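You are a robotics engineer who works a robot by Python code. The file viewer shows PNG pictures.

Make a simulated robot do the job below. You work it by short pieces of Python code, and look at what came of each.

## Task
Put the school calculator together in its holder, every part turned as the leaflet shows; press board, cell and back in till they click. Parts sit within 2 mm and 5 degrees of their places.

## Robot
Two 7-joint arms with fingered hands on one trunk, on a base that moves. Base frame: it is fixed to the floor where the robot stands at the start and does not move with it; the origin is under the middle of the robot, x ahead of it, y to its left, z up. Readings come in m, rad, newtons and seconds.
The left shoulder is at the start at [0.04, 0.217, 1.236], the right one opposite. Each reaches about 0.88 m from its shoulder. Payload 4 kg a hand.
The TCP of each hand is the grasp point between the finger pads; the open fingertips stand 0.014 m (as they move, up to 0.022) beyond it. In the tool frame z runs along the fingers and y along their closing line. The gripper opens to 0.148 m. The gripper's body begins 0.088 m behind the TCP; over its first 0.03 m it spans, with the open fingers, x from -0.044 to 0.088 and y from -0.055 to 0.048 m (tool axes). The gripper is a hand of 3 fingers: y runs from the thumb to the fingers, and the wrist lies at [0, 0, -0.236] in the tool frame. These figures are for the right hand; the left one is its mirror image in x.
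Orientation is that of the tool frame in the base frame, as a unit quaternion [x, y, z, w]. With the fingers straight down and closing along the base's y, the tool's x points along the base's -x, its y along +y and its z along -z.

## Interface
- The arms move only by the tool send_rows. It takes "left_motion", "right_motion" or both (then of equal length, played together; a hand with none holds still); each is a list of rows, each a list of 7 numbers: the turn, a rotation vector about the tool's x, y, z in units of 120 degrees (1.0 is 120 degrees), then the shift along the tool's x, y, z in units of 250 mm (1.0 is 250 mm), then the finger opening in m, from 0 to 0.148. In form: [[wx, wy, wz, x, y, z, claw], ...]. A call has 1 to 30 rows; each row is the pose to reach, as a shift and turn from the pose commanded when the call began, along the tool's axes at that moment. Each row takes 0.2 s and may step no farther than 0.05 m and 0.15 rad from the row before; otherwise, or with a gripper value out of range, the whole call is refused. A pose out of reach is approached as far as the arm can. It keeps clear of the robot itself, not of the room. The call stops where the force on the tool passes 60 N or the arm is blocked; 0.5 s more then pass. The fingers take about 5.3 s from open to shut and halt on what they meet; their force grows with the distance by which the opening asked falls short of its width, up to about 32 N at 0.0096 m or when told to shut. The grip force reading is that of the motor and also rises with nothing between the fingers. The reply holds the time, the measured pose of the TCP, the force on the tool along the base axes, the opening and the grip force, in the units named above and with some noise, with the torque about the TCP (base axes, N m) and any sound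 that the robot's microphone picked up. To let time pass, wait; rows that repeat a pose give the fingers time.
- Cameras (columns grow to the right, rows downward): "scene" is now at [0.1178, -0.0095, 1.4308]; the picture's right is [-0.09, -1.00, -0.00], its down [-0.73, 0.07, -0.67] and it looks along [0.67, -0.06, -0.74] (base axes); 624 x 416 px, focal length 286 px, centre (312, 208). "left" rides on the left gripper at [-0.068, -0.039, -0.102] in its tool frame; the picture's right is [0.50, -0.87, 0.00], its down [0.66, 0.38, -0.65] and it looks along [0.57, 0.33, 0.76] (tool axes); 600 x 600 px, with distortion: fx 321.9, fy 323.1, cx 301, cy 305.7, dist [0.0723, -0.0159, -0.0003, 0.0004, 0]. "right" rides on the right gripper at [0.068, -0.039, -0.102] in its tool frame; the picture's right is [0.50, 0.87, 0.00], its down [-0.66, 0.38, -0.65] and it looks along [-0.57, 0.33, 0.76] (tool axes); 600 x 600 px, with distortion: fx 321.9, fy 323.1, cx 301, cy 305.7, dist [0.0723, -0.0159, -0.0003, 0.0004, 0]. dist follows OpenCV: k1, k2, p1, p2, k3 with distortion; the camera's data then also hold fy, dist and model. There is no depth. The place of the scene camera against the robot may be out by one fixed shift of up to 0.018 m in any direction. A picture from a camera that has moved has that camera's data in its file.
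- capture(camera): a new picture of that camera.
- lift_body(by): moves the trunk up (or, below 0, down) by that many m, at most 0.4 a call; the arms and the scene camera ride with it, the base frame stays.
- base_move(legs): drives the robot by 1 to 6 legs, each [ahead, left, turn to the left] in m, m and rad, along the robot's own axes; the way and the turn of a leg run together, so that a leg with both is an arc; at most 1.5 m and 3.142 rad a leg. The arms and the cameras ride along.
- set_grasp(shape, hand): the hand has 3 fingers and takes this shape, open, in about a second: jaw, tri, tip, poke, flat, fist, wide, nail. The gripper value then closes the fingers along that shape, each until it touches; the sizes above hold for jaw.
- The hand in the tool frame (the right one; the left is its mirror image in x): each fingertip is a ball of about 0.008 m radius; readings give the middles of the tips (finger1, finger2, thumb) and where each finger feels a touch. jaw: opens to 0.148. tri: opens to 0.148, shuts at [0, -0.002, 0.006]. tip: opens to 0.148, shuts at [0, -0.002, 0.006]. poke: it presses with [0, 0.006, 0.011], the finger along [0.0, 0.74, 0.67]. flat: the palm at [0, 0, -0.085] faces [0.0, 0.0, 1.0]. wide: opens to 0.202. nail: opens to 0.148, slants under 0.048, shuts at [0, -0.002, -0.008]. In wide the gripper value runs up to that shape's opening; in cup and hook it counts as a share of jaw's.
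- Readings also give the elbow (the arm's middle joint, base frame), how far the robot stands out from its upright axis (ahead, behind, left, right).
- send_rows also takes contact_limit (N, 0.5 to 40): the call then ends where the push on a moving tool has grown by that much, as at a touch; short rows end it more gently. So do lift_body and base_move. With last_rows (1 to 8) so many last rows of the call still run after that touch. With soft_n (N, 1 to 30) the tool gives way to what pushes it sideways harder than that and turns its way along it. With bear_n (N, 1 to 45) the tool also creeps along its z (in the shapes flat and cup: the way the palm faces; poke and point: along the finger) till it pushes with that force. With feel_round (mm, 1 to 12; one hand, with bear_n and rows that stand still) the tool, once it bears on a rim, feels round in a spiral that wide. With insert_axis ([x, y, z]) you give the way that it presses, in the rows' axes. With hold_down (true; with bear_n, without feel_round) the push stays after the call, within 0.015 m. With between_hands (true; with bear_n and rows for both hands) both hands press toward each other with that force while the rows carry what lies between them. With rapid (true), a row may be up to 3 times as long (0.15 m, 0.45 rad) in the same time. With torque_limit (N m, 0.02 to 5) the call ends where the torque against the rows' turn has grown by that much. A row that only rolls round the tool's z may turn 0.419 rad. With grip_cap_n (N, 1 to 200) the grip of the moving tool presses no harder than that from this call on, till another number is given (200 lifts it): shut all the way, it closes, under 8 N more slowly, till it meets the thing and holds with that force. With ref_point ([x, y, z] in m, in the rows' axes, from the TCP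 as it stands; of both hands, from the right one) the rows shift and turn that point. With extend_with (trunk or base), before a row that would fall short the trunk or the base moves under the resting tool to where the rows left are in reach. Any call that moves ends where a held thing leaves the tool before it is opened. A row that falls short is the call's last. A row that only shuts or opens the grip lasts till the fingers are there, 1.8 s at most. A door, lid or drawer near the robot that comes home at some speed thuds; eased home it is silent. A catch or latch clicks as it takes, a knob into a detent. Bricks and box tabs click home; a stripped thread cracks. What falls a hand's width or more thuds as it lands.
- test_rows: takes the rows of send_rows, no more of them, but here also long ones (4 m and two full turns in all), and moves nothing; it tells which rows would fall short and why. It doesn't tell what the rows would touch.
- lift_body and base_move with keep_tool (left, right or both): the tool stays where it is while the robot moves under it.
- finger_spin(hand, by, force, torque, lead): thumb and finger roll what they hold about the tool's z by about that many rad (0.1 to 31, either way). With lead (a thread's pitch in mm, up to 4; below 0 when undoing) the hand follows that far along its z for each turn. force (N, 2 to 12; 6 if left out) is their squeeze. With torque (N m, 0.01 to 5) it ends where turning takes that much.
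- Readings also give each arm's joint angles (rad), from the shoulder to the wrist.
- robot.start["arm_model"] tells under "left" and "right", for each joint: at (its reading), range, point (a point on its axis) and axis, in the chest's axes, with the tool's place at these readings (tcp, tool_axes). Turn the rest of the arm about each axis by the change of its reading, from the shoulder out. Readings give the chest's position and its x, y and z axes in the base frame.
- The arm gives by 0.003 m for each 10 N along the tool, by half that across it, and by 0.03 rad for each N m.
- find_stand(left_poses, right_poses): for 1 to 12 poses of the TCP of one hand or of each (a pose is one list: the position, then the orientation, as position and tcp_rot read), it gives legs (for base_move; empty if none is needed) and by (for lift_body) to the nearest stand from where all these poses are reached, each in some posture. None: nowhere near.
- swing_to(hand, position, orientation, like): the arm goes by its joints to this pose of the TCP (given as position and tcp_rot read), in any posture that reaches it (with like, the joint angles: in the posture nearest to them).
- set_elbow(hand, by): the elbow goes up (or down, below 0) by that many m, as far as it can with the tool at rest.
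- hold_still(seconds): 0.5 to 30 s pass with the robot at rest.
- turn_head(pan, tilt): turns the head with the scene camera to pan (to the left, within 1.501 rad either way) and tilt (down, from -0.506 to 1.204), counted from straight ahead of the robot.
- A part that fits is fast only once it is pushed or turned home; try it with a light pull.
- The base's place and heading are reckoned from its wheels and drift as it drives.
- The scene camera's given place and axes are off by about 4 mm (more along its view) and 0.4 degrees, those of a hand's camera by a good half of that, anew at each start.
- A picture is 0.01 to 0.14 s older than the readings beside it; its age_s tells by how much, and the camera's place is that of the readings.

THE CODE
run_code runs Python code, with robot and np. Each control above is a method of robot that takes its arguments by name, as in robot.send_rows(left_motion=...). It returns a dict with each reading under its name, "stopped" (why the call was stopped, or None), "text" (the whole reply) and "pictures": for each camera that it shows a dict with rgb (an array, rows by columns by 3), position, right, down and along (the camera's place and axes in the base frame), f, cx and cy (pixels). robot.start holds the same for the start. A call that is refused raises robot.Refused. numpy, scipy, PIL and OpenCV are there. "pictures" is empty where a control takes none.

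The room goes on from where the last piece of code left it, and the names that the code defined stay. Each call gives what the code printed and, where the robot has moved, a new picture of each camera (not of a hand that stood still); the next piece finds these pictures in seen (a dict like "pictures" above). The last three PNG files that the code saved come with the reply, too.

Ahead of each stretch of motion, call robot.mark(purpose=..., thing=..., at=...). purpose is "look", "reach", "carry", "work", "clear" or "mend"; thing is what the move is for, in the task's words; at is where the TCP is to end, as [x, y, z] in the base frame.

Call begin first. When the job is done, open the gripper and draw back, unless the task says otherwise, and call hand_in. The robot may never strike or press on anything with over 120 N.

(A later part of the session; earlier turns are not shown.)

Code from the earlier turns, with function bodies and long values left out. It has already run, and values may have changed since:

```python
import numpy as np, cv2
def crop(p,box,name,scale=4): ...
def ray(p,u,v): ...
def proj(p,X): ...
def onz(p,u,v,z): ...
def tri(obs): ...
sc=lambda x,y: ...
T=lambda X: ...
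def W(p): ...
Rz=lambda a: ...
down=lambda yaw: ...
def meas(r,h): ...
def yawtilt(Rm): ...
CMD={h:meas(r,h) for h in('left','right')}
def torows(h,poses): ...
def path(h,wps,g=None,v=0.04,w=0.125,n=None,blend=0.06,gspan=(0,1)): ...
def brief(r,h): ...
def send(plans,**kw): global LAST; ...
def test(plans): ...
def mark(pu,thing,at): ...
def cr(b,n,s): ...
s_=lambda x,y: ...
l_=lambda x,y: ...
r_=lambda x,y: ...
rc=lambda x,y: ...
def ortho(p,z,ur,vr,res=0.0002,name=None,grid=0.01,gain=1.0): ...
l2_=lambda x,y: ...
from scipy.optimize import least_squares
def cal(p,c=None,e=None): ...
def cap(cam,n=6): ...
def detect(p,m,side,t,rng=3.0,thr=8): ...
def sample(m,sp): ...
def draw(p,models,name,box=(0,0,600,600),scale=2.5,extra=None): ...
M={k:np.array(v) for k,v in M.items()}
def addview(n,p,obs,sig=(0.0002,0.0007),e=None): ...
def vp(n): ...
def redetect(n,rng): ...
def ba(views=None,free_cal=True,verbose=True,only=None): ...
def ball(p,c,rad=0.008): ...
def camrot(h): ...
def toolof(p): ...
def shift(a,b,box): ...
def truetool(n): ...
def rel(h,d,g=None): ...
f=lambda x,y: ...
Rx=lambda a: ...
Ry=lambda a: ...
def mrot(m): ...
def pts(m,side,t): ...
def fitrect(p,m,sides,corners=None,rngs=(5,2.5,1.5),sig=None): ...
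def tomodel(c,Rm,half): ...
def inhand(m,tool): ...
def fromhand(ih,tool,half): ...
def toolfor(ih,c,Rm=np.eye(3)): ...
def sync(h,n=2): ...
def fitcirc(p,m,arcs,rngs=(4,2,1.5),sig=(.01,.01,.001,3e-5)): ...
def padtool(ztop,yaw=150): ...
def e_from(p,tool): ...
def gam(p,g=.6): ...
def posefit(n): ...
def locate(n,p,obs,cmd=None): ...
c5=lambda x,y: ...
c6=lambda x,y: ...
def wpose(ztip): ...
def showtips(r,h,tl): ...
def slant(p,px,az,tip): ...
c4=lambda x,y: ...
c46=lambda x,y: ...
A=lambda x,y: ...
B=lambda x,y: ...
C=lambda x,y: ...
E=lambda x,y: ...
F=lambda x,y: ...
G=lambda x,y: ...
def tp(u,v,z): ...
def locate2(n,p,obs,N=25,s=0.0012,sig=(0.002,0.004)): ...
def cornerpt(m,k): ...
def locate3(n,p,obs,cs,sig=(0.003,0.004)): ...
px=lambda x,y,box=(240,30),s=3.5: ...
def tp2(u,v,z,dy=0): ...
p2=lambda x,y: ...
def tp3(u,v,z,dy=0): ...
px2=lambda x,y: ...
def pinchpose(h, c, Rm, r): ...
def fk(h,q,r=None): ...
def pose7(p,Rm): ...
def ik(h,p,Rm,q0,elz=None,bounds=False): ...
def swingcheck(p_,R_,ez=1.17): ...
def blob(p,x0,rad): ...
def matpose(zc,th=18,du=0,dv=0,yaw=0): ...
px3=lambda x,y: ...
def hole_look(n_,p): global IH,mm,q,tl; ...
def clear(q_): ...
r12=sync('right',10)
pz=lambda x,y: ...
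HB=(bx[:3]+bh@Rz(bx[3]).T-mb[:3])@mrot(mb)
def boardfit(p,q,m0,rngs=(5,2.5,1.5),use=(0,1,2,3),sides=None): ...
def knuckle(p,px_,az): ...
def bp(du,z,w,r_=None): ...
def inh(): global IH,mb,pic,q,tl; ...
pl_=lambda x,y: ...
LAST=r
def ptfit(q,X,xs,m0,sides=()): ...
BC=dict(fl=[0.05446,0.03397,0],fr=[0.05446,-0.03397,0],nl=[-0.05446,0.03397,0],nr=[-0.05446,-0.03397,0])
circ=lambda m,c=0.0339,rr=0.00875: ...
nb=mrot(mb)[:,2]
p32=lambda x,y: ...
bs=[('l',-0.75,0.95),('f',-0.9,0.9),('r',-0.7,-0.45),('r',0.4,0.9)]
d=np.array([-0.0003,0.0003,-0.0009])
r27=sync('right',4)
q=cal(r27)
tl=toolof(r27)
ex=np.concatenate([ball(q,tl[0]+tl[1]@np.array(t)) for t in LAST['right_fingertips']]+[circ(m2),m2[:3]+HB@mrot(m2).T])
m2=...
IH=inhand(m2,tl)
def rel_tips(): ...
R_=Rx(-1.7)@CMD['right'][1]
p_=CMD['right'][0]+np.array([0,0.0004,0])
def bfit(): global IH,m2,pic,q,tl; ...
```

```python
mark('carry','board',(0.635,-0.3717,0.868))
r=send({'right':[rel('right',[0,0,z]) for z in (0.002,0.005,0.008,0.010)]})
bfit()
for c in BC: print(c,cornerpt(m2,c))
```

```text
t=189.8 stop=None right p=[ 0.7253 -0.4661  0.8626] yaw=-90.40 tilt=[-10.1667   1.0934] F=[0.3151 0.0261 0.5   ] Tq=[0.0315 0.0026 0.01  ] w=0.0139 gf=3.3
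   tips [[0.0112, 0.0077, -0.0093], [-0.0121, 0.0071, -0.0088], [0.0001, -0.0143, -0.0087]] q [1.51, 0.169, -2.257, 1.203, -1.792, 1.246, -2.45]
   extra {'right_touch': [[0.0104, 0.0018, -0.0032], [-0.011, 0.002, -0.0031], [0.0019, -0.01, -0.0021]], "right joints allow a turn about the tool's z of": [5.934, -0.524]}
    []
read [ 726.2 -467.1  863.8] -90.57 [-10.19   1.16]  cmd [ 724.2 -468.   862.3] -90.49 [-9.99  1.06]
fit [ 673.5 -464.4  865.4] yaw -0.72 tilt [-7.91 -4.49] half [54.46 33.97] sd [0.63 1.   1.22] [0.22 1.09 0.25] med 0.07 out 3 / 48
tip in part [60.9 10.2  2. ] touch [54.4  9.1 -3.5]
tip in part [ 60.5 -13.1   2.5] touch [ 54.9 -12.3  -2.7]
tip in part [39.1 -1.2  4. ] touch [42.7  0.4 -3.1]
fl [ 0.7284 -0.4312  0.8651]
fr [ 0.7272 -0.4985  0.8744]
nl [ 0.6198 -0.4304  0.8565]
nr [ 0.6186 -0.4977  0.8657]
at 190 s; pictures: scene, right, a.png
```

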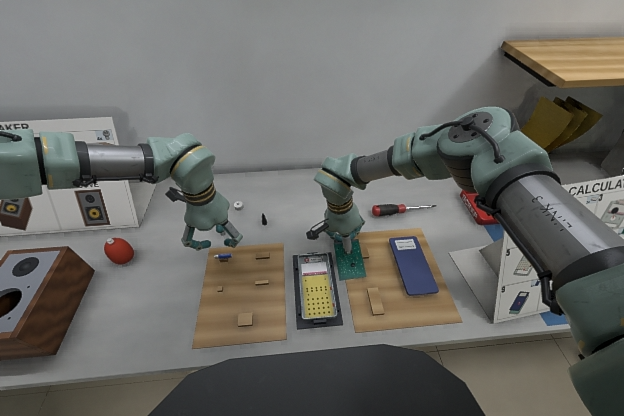

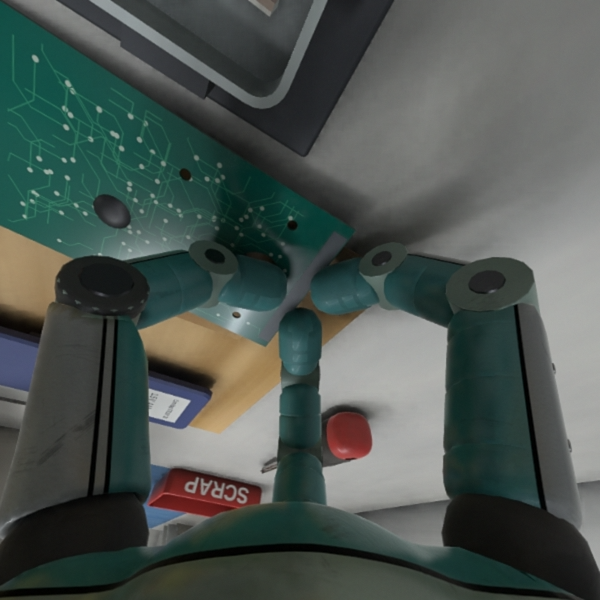

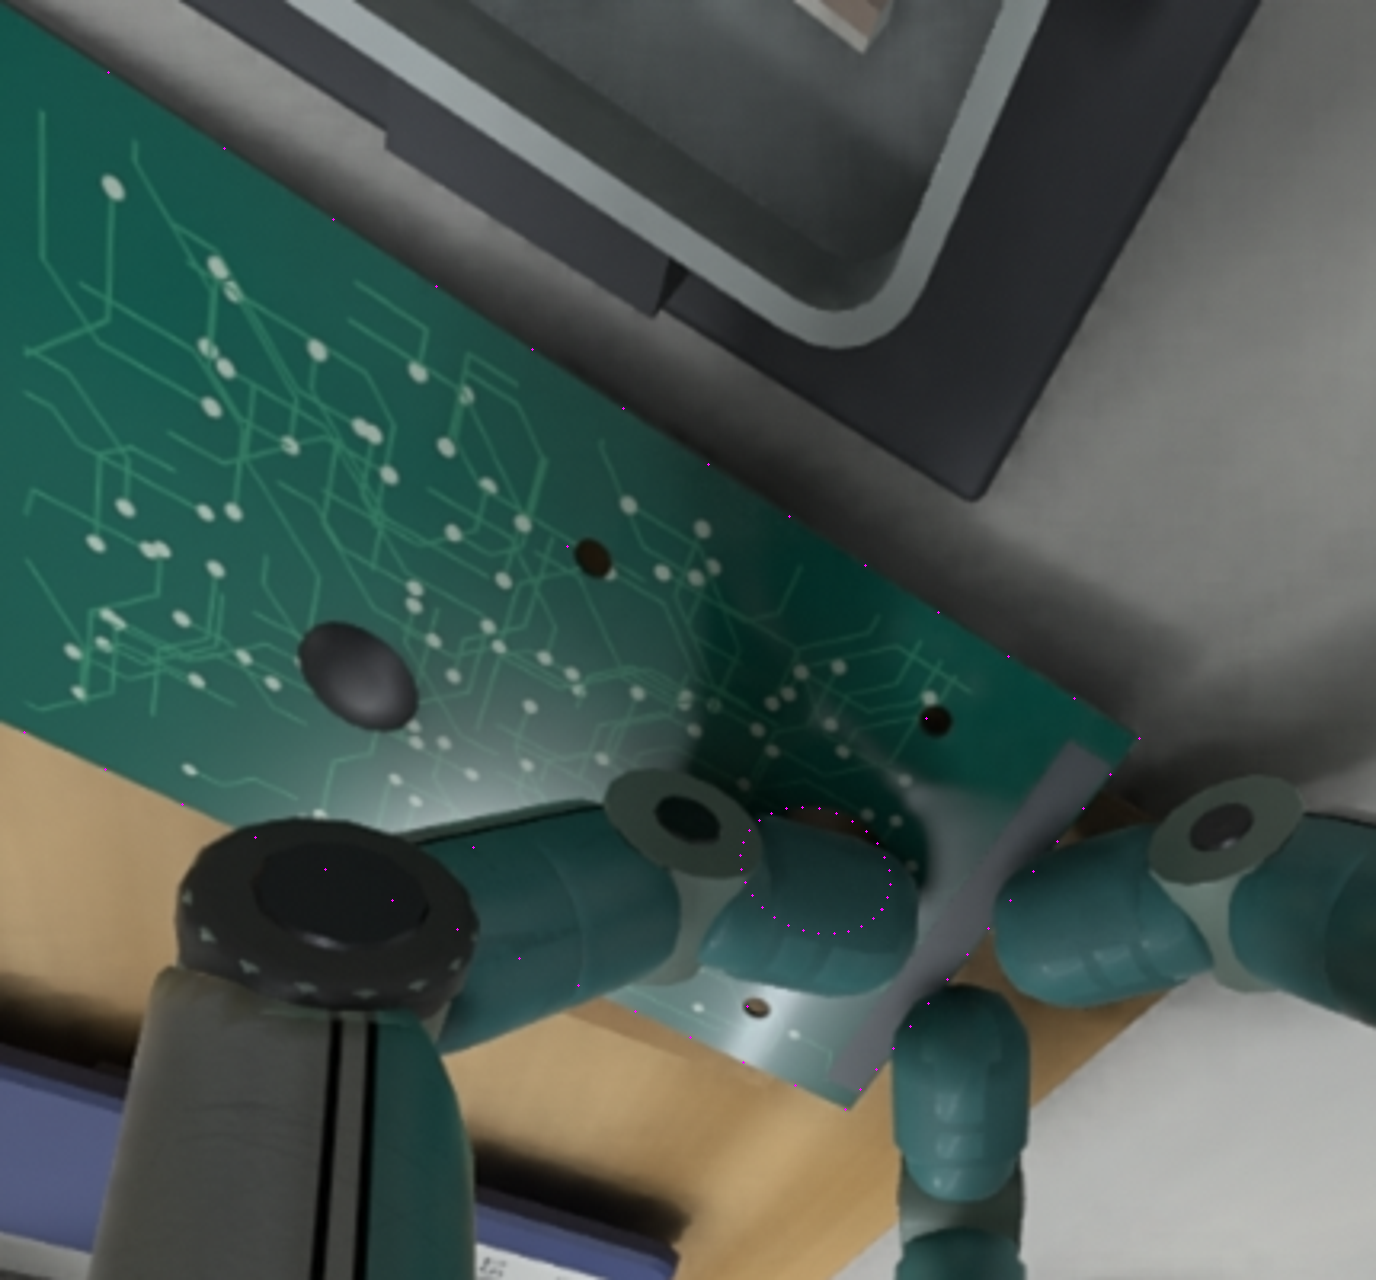

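```python
from scipy import ndimage as ndi
def dots(p,sg=1.5,thr=5):
    g=p['rgbf'][...,0]; L=-ndi.gaussian_laplace(g,sg)*sg*sg; mx=(L==ndi.maximum_filter(L,5))&(L>thr); ys,xs=np.nonzero(mx[1:-1,1:-1]); ys+=1; xs+=1
    dx=.5*(L[ys,xs-1]-L[ys,xs+1])/(L[ys,xs-1]-2*L[ys,xs]+L[ys,xs+1]); dy=.5*(L[ys-1,xs]-L[ys+1,xs])/(L[ys-1,xs]-2*L[ys,xs]+L[ys+1,xs])
    return np.c_[xs+dx,ys+dy]
q12=vp('r12'); m12=np.array([0.6939,-0.5069,0.8615,np.radians(-1.58),0.05446,0.03397]); m12=fitrect(q12,m12,['n','l','r','f'],sig=[.02,.02,1e-5,.3,3e-5,3e-5,1e-4,1e-4],rngs=(2,1.5))
D=np.array([onz(q12,x,y,m12[2]) for x,y in dots(r12,1.5,14) if 20<y<300 and 180<x<410]); D=(D-m12[:3])@mrot(m12)
D=D[(abs(D[:,1])<0.031)&(D[:,0]<0.046)&(D[:,0]>-0.05)&(np.hypot(D[:,0]-0.0339,D[:,1])>0.0095)]
dm=np.linalg.norm(D[:,None]-np.r_[D,HB][None],axis=2); dm[dm==0]=1; DOT=D[dm.min(1)>0.003]; print(len(DOT))
def dotfit(p,q,m0,sides=None):
    dd=dots(p,1.4,5); x=np.r_[m0[:4],m0[6:]]; mk=lambda x:np.r_[x[:4],m0[4:6],x[4:]]
    for lim in (4,2.5,1.5,1.0):
        pr=proj(q,x[:3]+DOT@mrot(mk(x)).T); ds=np.linalg.norm(pr[:,None]-dd[None],axis=2); ok=ds.min(1)<lim; X=DOT[ok]; xs=dd[ds.argmin(1)[ok]]
        ee=[(sp[0],detect(q,mk(x),*sample(mk(x),sp),max(lim,1.5))) for sp in (sides or bs)]; ee=[y for y in ee if len(y[1])]
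        f=lambda x:np.concatenate([(proj(q,x[:3]+X@mrot(mk(x)).T)-xs).ravel()]+[0.6*((proj(q,pts(mk(x),s,d[:,0]))-d[:,1:3])*d[:,3:5]).sum(1) for s,d in ee])
        s=least_squares(f,x,x_scale=1e-3,loss='soft_l1',f_scale=.3); x=s.x
    m=mk(x); print('dotfit',ok.sum(),np.round(m[:3]*1000,1),np.round(np.degrees(m[[3,6,7]]),2),'med',np.round(np.median(abs(s.fun)),2)); return m
m2=ptfit(q,np.r_[HB[[0,1,2]],[BC['fl'],BC['fr']]],np.array([p32(935,720),p32(757,1007),p32(593,558),p32(1138,737),p32(851,1108)]),m2,bs)
m2=dotfit(pic,q,m2); IH=inhand(m2,tl); rel_tips()
for c in BC: print(c,cornerpt(m2,c))
```

```text
fit [ 693.9 -506.9  861.5] yaw -1.58 tilt [-0. -0.] half [54.46 33.97] sd [0.05 0.06 0.01] [0.09 0.01 0.01] med 0.08 out 0 / 56
64
ptfit [ 675.1 -466.8  862.5] [ -0.96 -10.65  -4.2 ] [-0.1  0.  -0.3  0.1  0.  -0.1 -0.4  0.  -0.4  0.7]
dotfit 47 [ 675.1 -466.7  862.7] [ -1.   -10.43  -4.18] med 0.11
tip in part [59.4 11.9  6. ] touch [53.  11.   0.4]
tip in part [ 59.1 -11.4   5.4] touch [ 53.5 -10.3   0.2]
tip in part [37.6  0.5  7.3] touch [41.3  2.4  0.4]
fl [ 0.7302 -0.4339  0.8607]
fr [ 0.7286 -0.5007  0.8729]
nl [ 0.6216 -0.4327  0.8525]
nr [ 0.62   -0.4995  0.8647]
at 190 s; pictures: none, as the robot has not moved
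```

```python
r=send({'right':path('right',[(CMD['right'][0]+[0,0,0.007],Rz(-0.4)@Ry(4)@Rx(-5)@down(270))],n=3)})
def bfit(dp=(0,-3,-6,-9,-12,2),box=(0,0,430,400),sc=3.2,others=()):
    global m2,IH,tl,q,pic
    pic=sync('right',4); q=cal(pic); tl=toolof(pic); refit(dp)
    draw(q,[m2,*others],'a.png',box=box,scale=sc,extra=np.concatenate([circ(m2),m2[:3]+HB@mrot(m2).T]))
def refit(dp=(0,)):
    global m2,IH
    m0=fromhand(IH,tl,M['board'][4:6]); piv=m0[:3]+mrot(m0)@np.array([0.048,0,0]); dd=dots(pic,1.4,5); best=None
    for a in np.arange(min(dp)-1,max(dp)+1.01,0.33):
        for yw in np.arange(-2,2.1,0.5):
            for dz in (-0.001,0,0.001):
                Rm=mrot(m0)@Rz(yw)@Ry(a); c=piv-Rm@np.array([0.048,0,dz])
                sc_=np.minimum(np.linalg.norm(proj(q,c+DOT@Rm.T)[:,None]-dd[None],axis=2).min(1),4).sum()
                if best is None or sc_<best[0]: best=(sc_,c,Rm)
    m2=dotfit(pic,q,tomodel(best[1],best[2],M['board'][4:6])); IH=inhand(m2,tl); rel_tips()
    print({c:np.round(cornerpt(m2,c)*1000,1).tolist() for c in BC})
bfit()
```

```text
t=190.8 stop=None right p=[ 0.7247 -0.4665  0.8691] yaw=-90.28 tilt=[-5.0949  3.7267] F=[-0.1992  0.872   0.2   ] Tq=[0.0436 0.01   0.    ] w=0.0127 gf=4.0
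   tips [[0.0106, 0.0072, -0.0101], [-0.0103, 0.0065, -0.0103], [-0.0006, -0.013, -0.0087]] q [1.503, 0.222, -2.203, 1.185, -1.717, 1.241, -2.562]
   extra {'right_touch': [[0.0091, 0.0007, -0.0039], [-0.0084, 0.0004, -0.0045], [-0.0023, -0.0102, -0.0015]], "right joints allow a turn about the tool's z of": [5.934, -0.349]}
    []
read [ 725.4 -468.1  868.3] -90.27 [-5.04  3.81]  cmd [ 724.2 -468.   869.3] -90.23 [-4.98  4.02]
dotfit 47 [ 673.7 -468.4  863.8] [-0.75 -5.45 -8.98] med 0.09
tip in part [60.8 11.6  4.7] touch [53.1 10.   0.1]
tip in part [60.6 -9.3  4.9] touch [53.3 -7.5  0.6]
tip in part [41.   0.1  7.7] touch [42.2 -1.5  0.1]
{'fl': [728.2, -434.9, 869.3], 'fr': [726.8, -502.5, 875.5], 'nl': [620.7, -434.3, 852.2], 'nr': [619.3, -501.9, 858.4]}
at 191 s; pictures: scene, right, a.png
```

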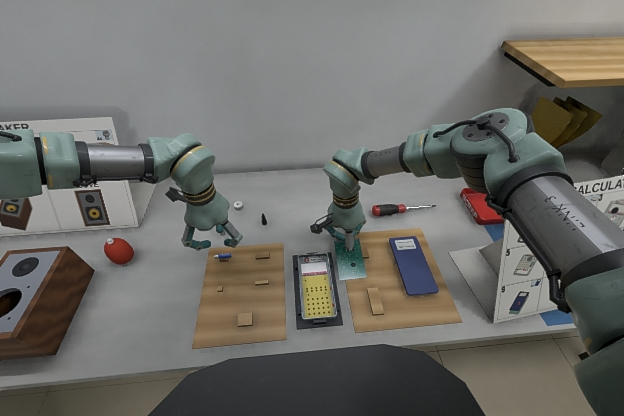

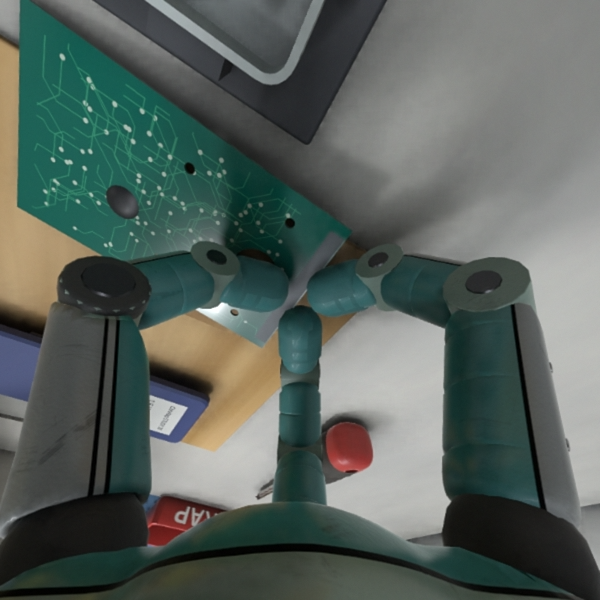

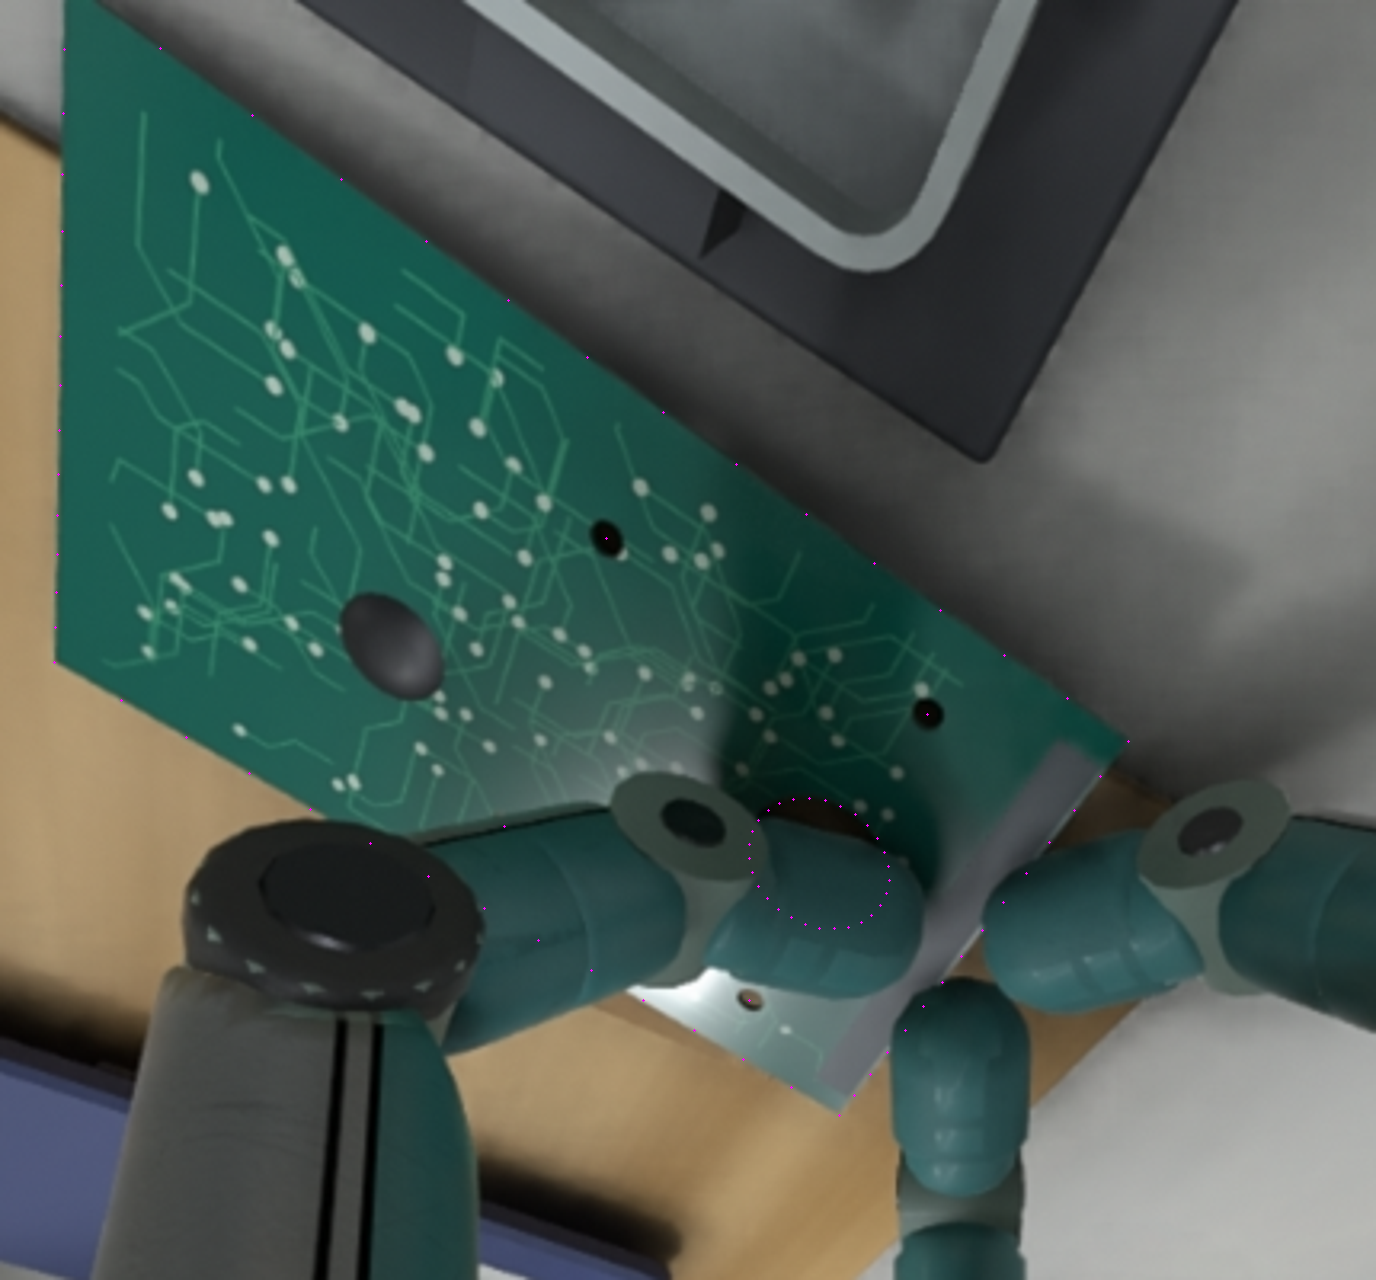

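```python
Rn=Rz(-0.3)@Rx(-9.3)@down(270); pn=np.array([0.7242,-0.4745,0.8552])
mark('mend','board',pn)
rows=path('right',[(pn,Rn)],n=4)+[(pn,Rn,0.016),(pn,Rn,0.022)]
r=send({'right':rows})
bfit(dp=(6,15))
```

```text
t=192.9 stop=None right p=[ 0.7269 -0.4744  0.8555] yaw=-90.58 tilt=[-9.3825  0.1128] F=[ 1.481  -0.2579  1.7   ] Tq=[ 0.0118  0.0486 -0.03  ] w=0.0233 gf=0.1
   tips [[0.0177, 0.0096, -0.0078], [-0.0156, 0.0106, -0.008], [-0.0004, -0.0198, -0.0078]] q [1.501, 0.195, -2.258, 1.225, -1.815, 1.208, -2.419]
   extra {'left_mean force': [0.08, 0.09, 0.13], 'right_mean force': [0.7, 0.93, 1.74], 'right_touch': [None, None, [-0.0002, -0.0292, -0.0034]], "right joints allow a turn about the tool's z of": [5.934, -0.524]}
    []
read [ 725.9 -473.5  855.8] -90.61 [-9.38  0.14]  cmd [ 724.2 -474.5  855.2] -90.3 [-9.3   0.05]
dotfit 43 [ 673.3 -470.4  857.8] [-3.26 -9.81  0.22] med 0.1
tip in part [61.5 18.3  5.7] touch None
tip in part [ 64.  -14.9   5.6] touch None
tip in part [32.9 -1.1  5.5] touch [23.5 -1.3  1.1]
{'fl': [729.6, -440.0, 852.3], 'fr': [725.7, -506.8, 863.9], 'nl': [620.8, -433.9, 851.7], 'nr': [617.0, -500.7, 863.2]}
at 193 s; pictures: scene, right, a.png
```

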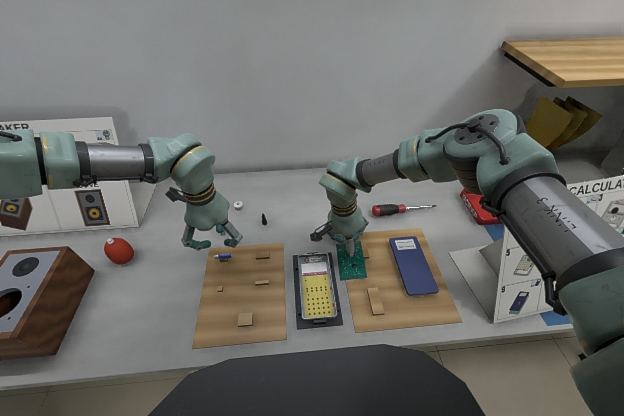

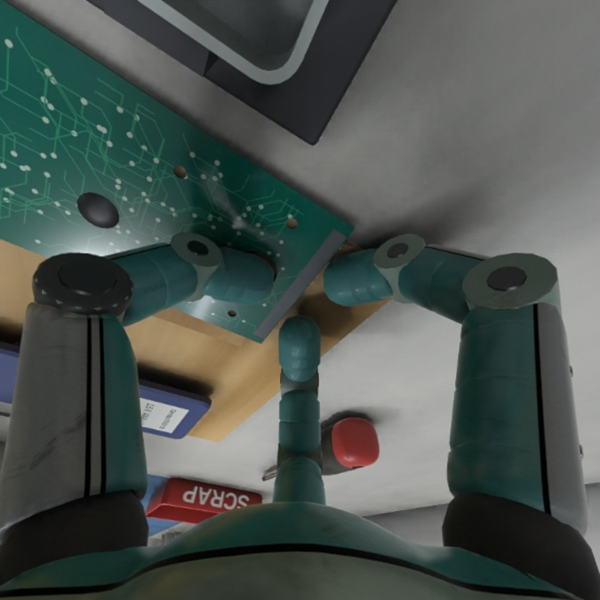

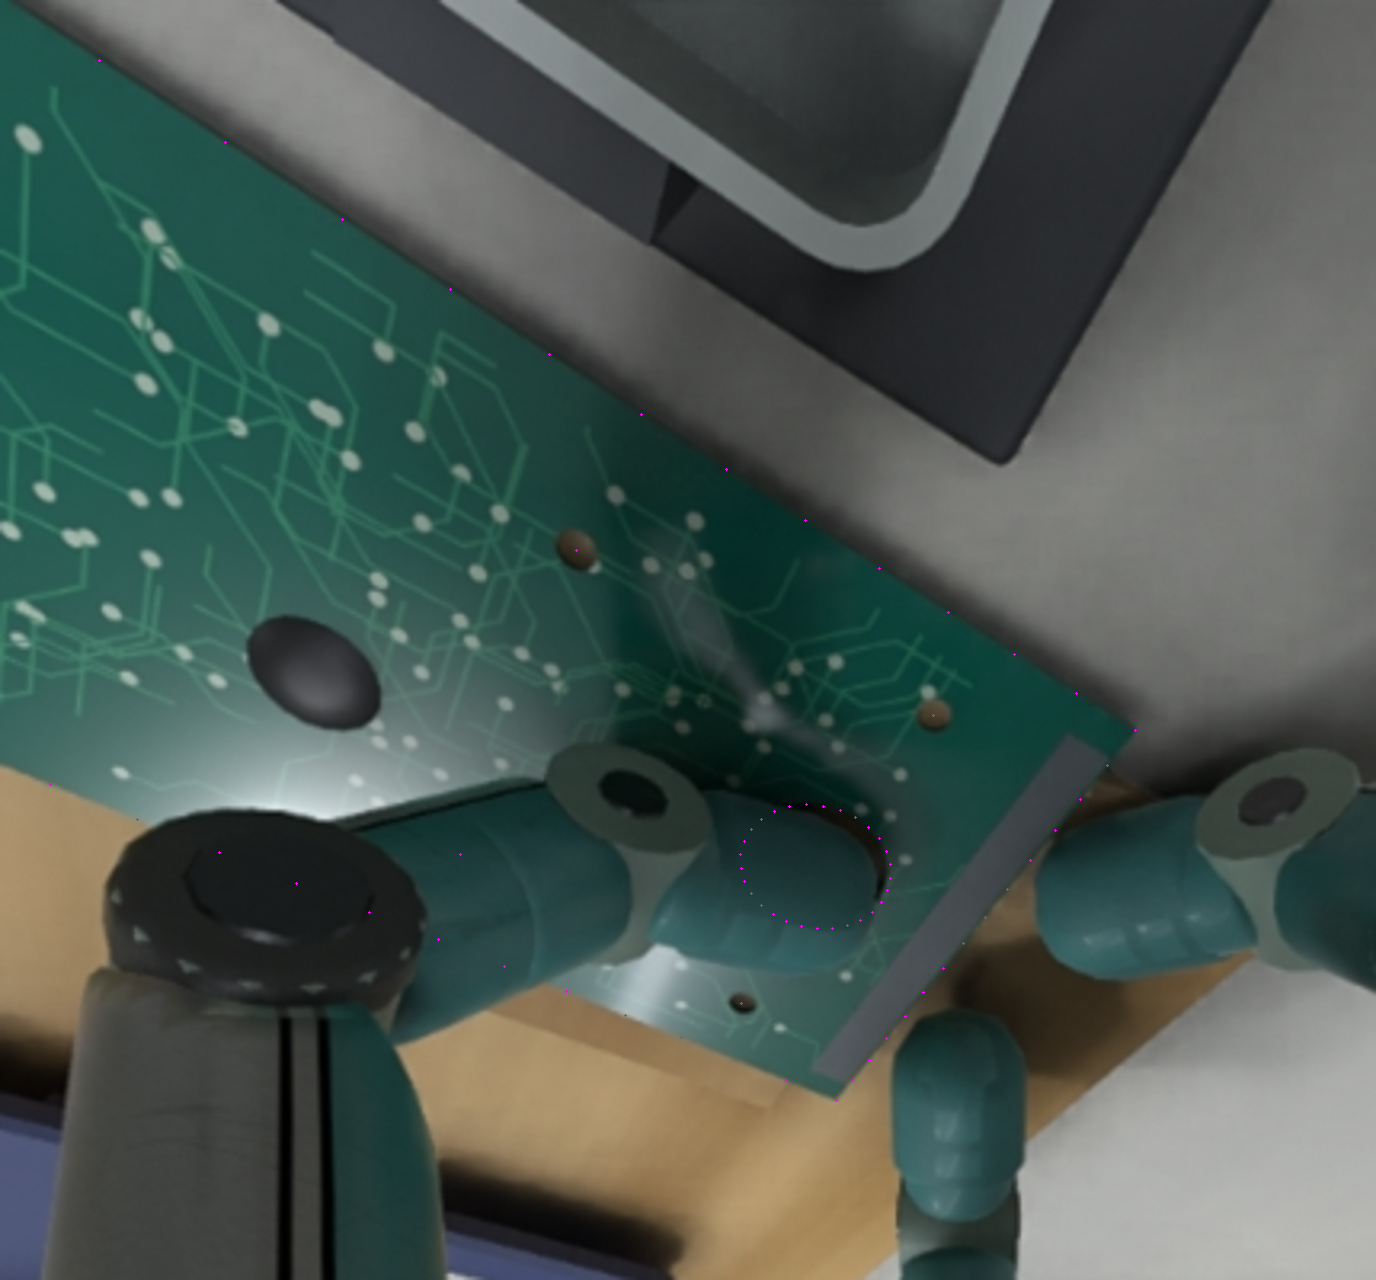

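```python
CMD['right']=tl; mb=m2.copy(); Rm=mrot(mb); nb=Rm[:,2]
def hp(yaw,y,z,w,roll=-1.2,x=0.0339):
    R_=Rm@Rx(roll)@down(yaw); return (mb[:3]+Rm@np.array([x,y,z])-R_@np.array([0,-(w/2+0.008),-0.008]),R_,w)
ss=np.cumsum([.5,1,1,1,1,1,1,1,1,1,1,.8,.4]); ss/=ss[-1]
rows=[hp(272,-0.001,0.0105,0.022,0.3,0.0335)]+[hp(272-92*s_a,-0.0012,0.013,0.022+0.017*min(1,s_a*1.3),0.3-1.5*s_a) for s_a in ss]
rows[-1]=hp(180,-0.0014,0.0115,0.039)
mark('mend','board',hp(180,-0.0015,0.0048,0.039)[0])
r=send({'right':rows})
pic=sync('right',6); q=cal(pic); tl=toolof(pic); IH=inhand(mb,tl)
draw(q,[mb],'a.png',box=(130,60,480,400),scale=3.8,extra=np.concatenate([circ(mb),mb[:3]+HB@mrot(mb).T]))
```

```text
t=196.2 stop=None right p=[ 0.7058 -0.4992  0.8668] yaw=176.91 tilt=[-10.9092  -0.0155] F=[ 0.4098  0.4148 -0.3   ] Tq=[-0.005   0.0218  0.    ] w=0.0381 gf=0.1
   tips [[0.0242, 0.0151, -0.0081], [-0.0236, 0.0127, -0.0076], [-0.0002, -0.027, -0.0083]] q [1.494, 0.309, -2.168, 1.381, -1.998, 1.316, -0.756]
   extra {"right joints allow a turn about the tool's z of": [4.189, -2.269]}
    []
read [ 705.5 -501.   865.4] 176.93 [-10.98  -0.01]  cmd [ 705.5 -500.2  866.9] 176.73 [-11.     0.28]
at 196 s; pictures: scene, right, a.png
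```

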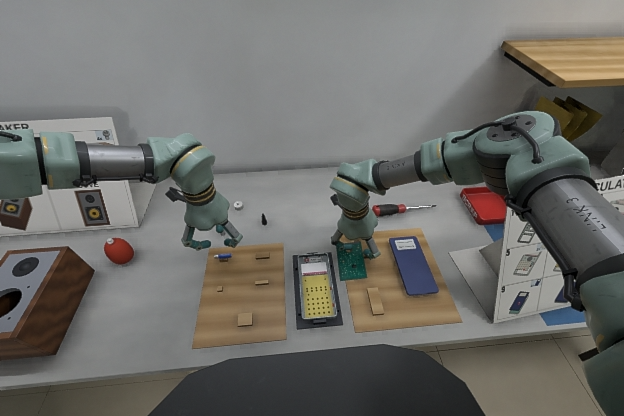

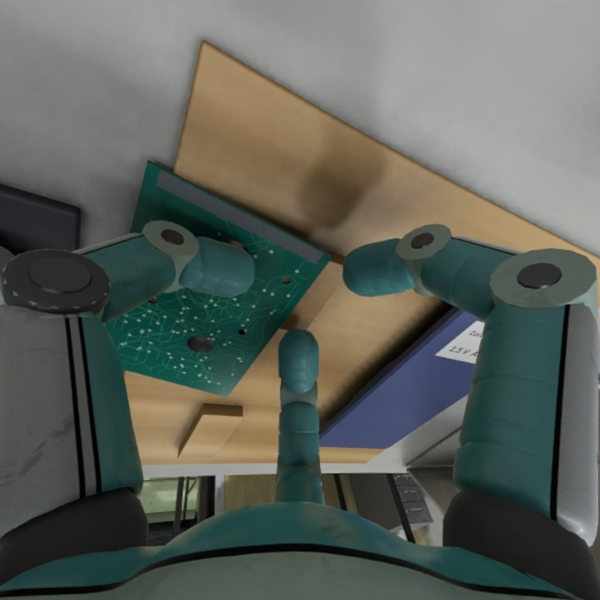

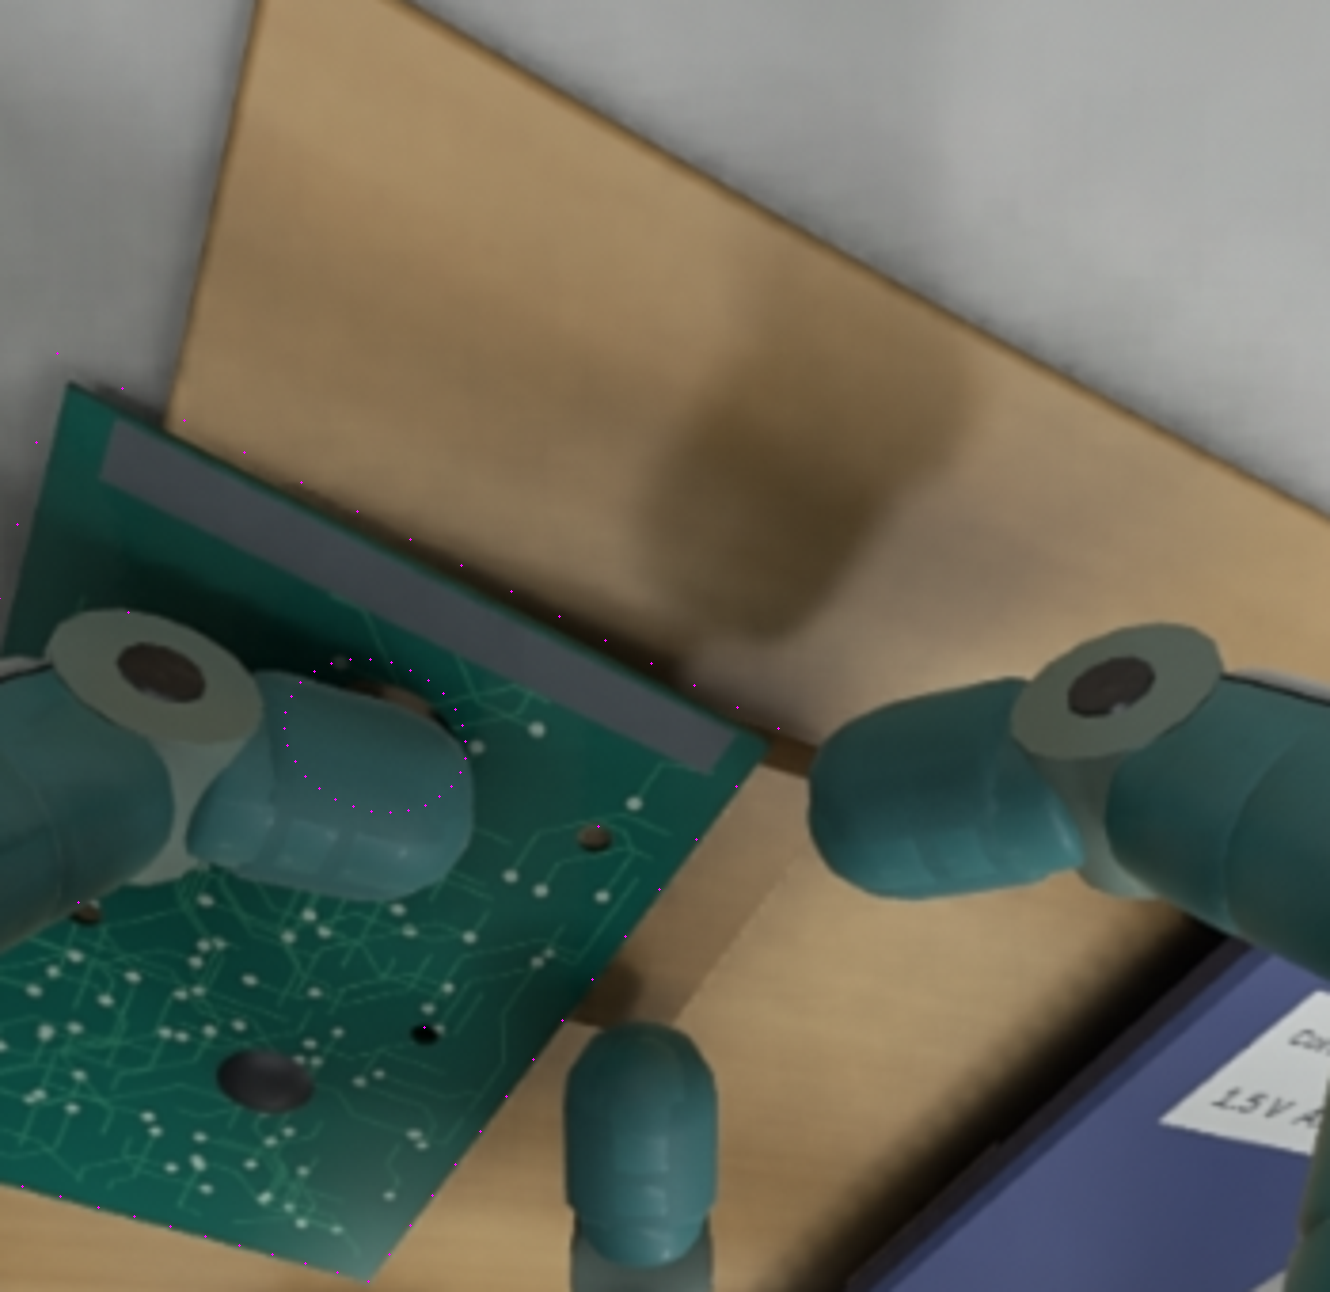

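```python
p38=lambda x,y:px(x,y,(130,60),3.8)
bs=[('l',0.7,0.95),('f',-0.9,0.9),('r',-0.9,0.9),('n',-0.9,0.7)]
m2=ptfit(q,np.r_[HB[[1,3]],[BC['fl'],BC['fr'],BC['nr']]],np.array([p38(594,837),p38(425,1034),p38(68,384),p38(769,746),p38(370,1282)]),mb,bs)
m2=dotfit(pic,q,m2); IH=inhand(m2,tl); rel_tips()
CMD['right']=tl; mb=m2.copy(); Rm=mrot(mb); nb=Rm[:,2]
r=send({'right':[hp(180,-0.0016,z,0.039,x=0.0336) for z in (0.009,0.006,0.0046)]})
IH=inhand(mb,CMD['right'])
bfit(dp=(0,),box=(130,60,480,400),sc=3.8)
```

```text
ptfit [ 670.7 -471.2  856.7] [-3.29 -9.7   0.03] [-0.1  0.7 -0.4  0.1 -0.5  0.4  0.3 -0.1 -0.4  0.1]
dotfit 49 [ 670.8 -471.2  856.9] [-3.34 -9.42 -0.01] med 0.06
tip in part [ 60.8 -43.4  12.1] touch None
tip in part [ 12.9 -41.2  11.5] touch None
tip in part [36.2 -1.4 11.1] touch None
t=197.2 stop=None right p=[ 0.7031 -0.5015  0.8612] yaw=176.67 tilt=[-10.6579   0.0868] F=[-0.6801  0.1657  0.8   ] Tq=[0.   0.   0.02] w=0.0381 gf=0.1
   tips [[0.0242, 0.0151, -0.0081], [-0.0236, 0.0127, -0.0076], [-0.0002, -0.027, -0.0083]] q [1.484, 0.316, -2.168, 1.382, -2.004, 1.306, -0.745]
   extra {"right joints allow a turn about the tool's z of": [4.189, -2.269]}
    []
read [ 702.5 -501.4  861.2] 176.68 [-10.66   0.09]  cmd [ 702.6 -502.5  859.2] 176.65 [-10.62   0.06]
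dotfit 50 [ 670.4 -470.1  858.1] [-3.25 -9.5   0.01] med 0.06
tip in part [ 58.1 -44.5   6.3] touch None
tip in part [ 10.3 -42.1   5.8] touch None
tip in part [33.7 -2.4  5.7] touch None
{'fl': [726.7, -439.7, 853.0], 'fr': [722.8, -506.6, 864.2], 'nl': [617.9, -433.6, 852.0], 'nr': [614.1, -500.5, 863.2]}
at 197 s; pictures: scene, right, a.png
```

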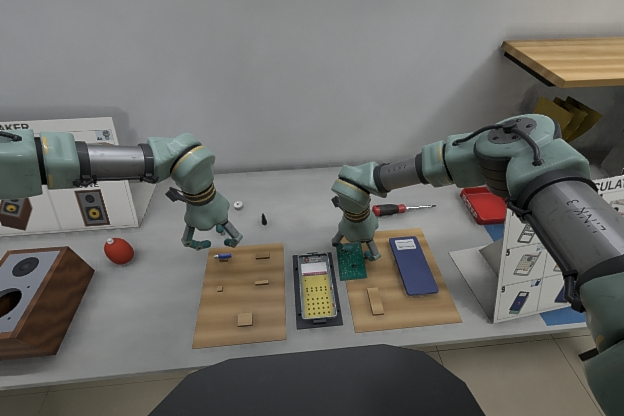

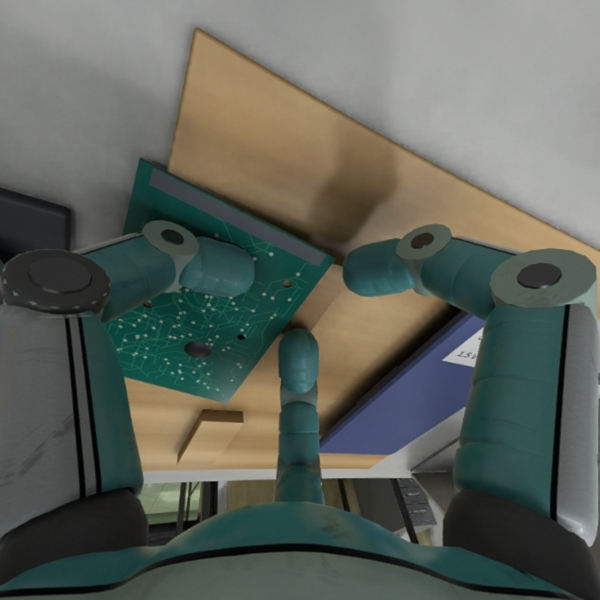

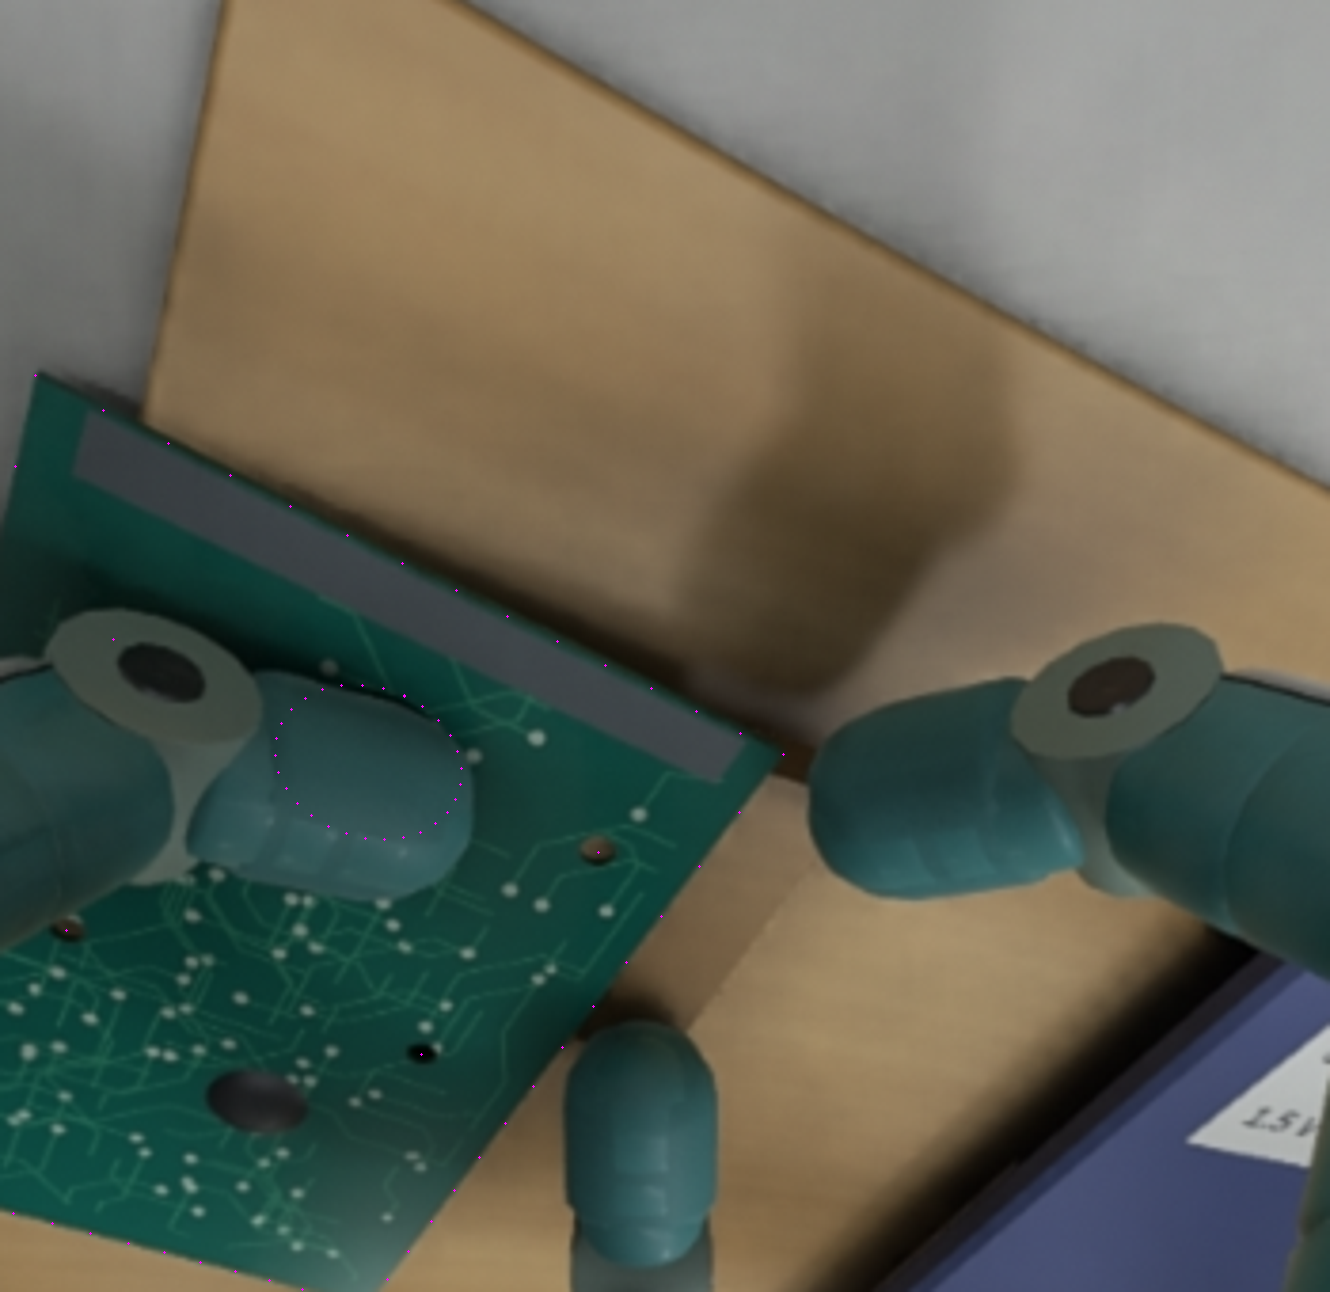

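```python
d=Rm@np.array([0,0.0018,-0.0013])
r=send({'right':[rel('right',d*np.array([.7,.7,1]),0.034),rel('right',d,0.029),rel('right',d,0.024),rel('right',d,0.024)]},grip_cap_n=4)
IH=(IH[0]+np.array([0,0.002,-0.001]),IH[1])
bfit(dp=(0,),box=(130,60,480,400),sc=3.8)
```

```text
t=198.4 stop=None right p=[ 0.7026 -0.4998  0.8599] yaw=176.67 tilt=[-10.6579   0.0868] F=[0.2604 1.0687 3.9   ] Tq=[ 0.0659 -0.0675  0.    ] w=0.0327 gf=4.7
   tips [[0.0191, 0.0117, -0.0085], [-0.0185, 0.012, -0.0093], [0.0002, -0.0238, -0.0093]] q [1.48, 0.311, -2.166, 1.381, -2.005, 1.304, -0.742]
   extra {'left_mean force': [0.36, 0.19, 0.16], 'right_mean force': [-0.04, 1.41, 3.38], 'right_touch': [[0.019, 0.0071, -0.003], [-0.0198, 0.0064, -0.0024], [-0.0005, -0.0182, -0.0043]], "right joints allow a turn about the tool's z of": [4.189, -2.269]}
    []
read [ 702.  -499.9  859.3] 176.72 [-10.58   0.01]  cmd [ 702.7 -500.9  857.6] 176.65 [-10.62   0.06]
dotfit 49 [ 670.2 -471.2  857.4] [-3.28 -9.45  0.05] med 0.06
tip in part [ 52.5 -38.2   6. ] touch [ 52.4 -33.7   0.4]
tip in part [ 14.9 -38.5   6.7] touch [ 13.6 -33.1  -0.3]
tip in part [33.6 -2.7  6. ] touch [32.9 -8.4  1.1]
{'fl': [726.5, -440.8, 852.3], 'fr': [722.6, -507.7, 863.5], 'nl': [617.8, -434.7, 851.4], 'nr': [613.9, -501.6, 862.6]}
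at 198 s; pictures: scene, right, a.png
```

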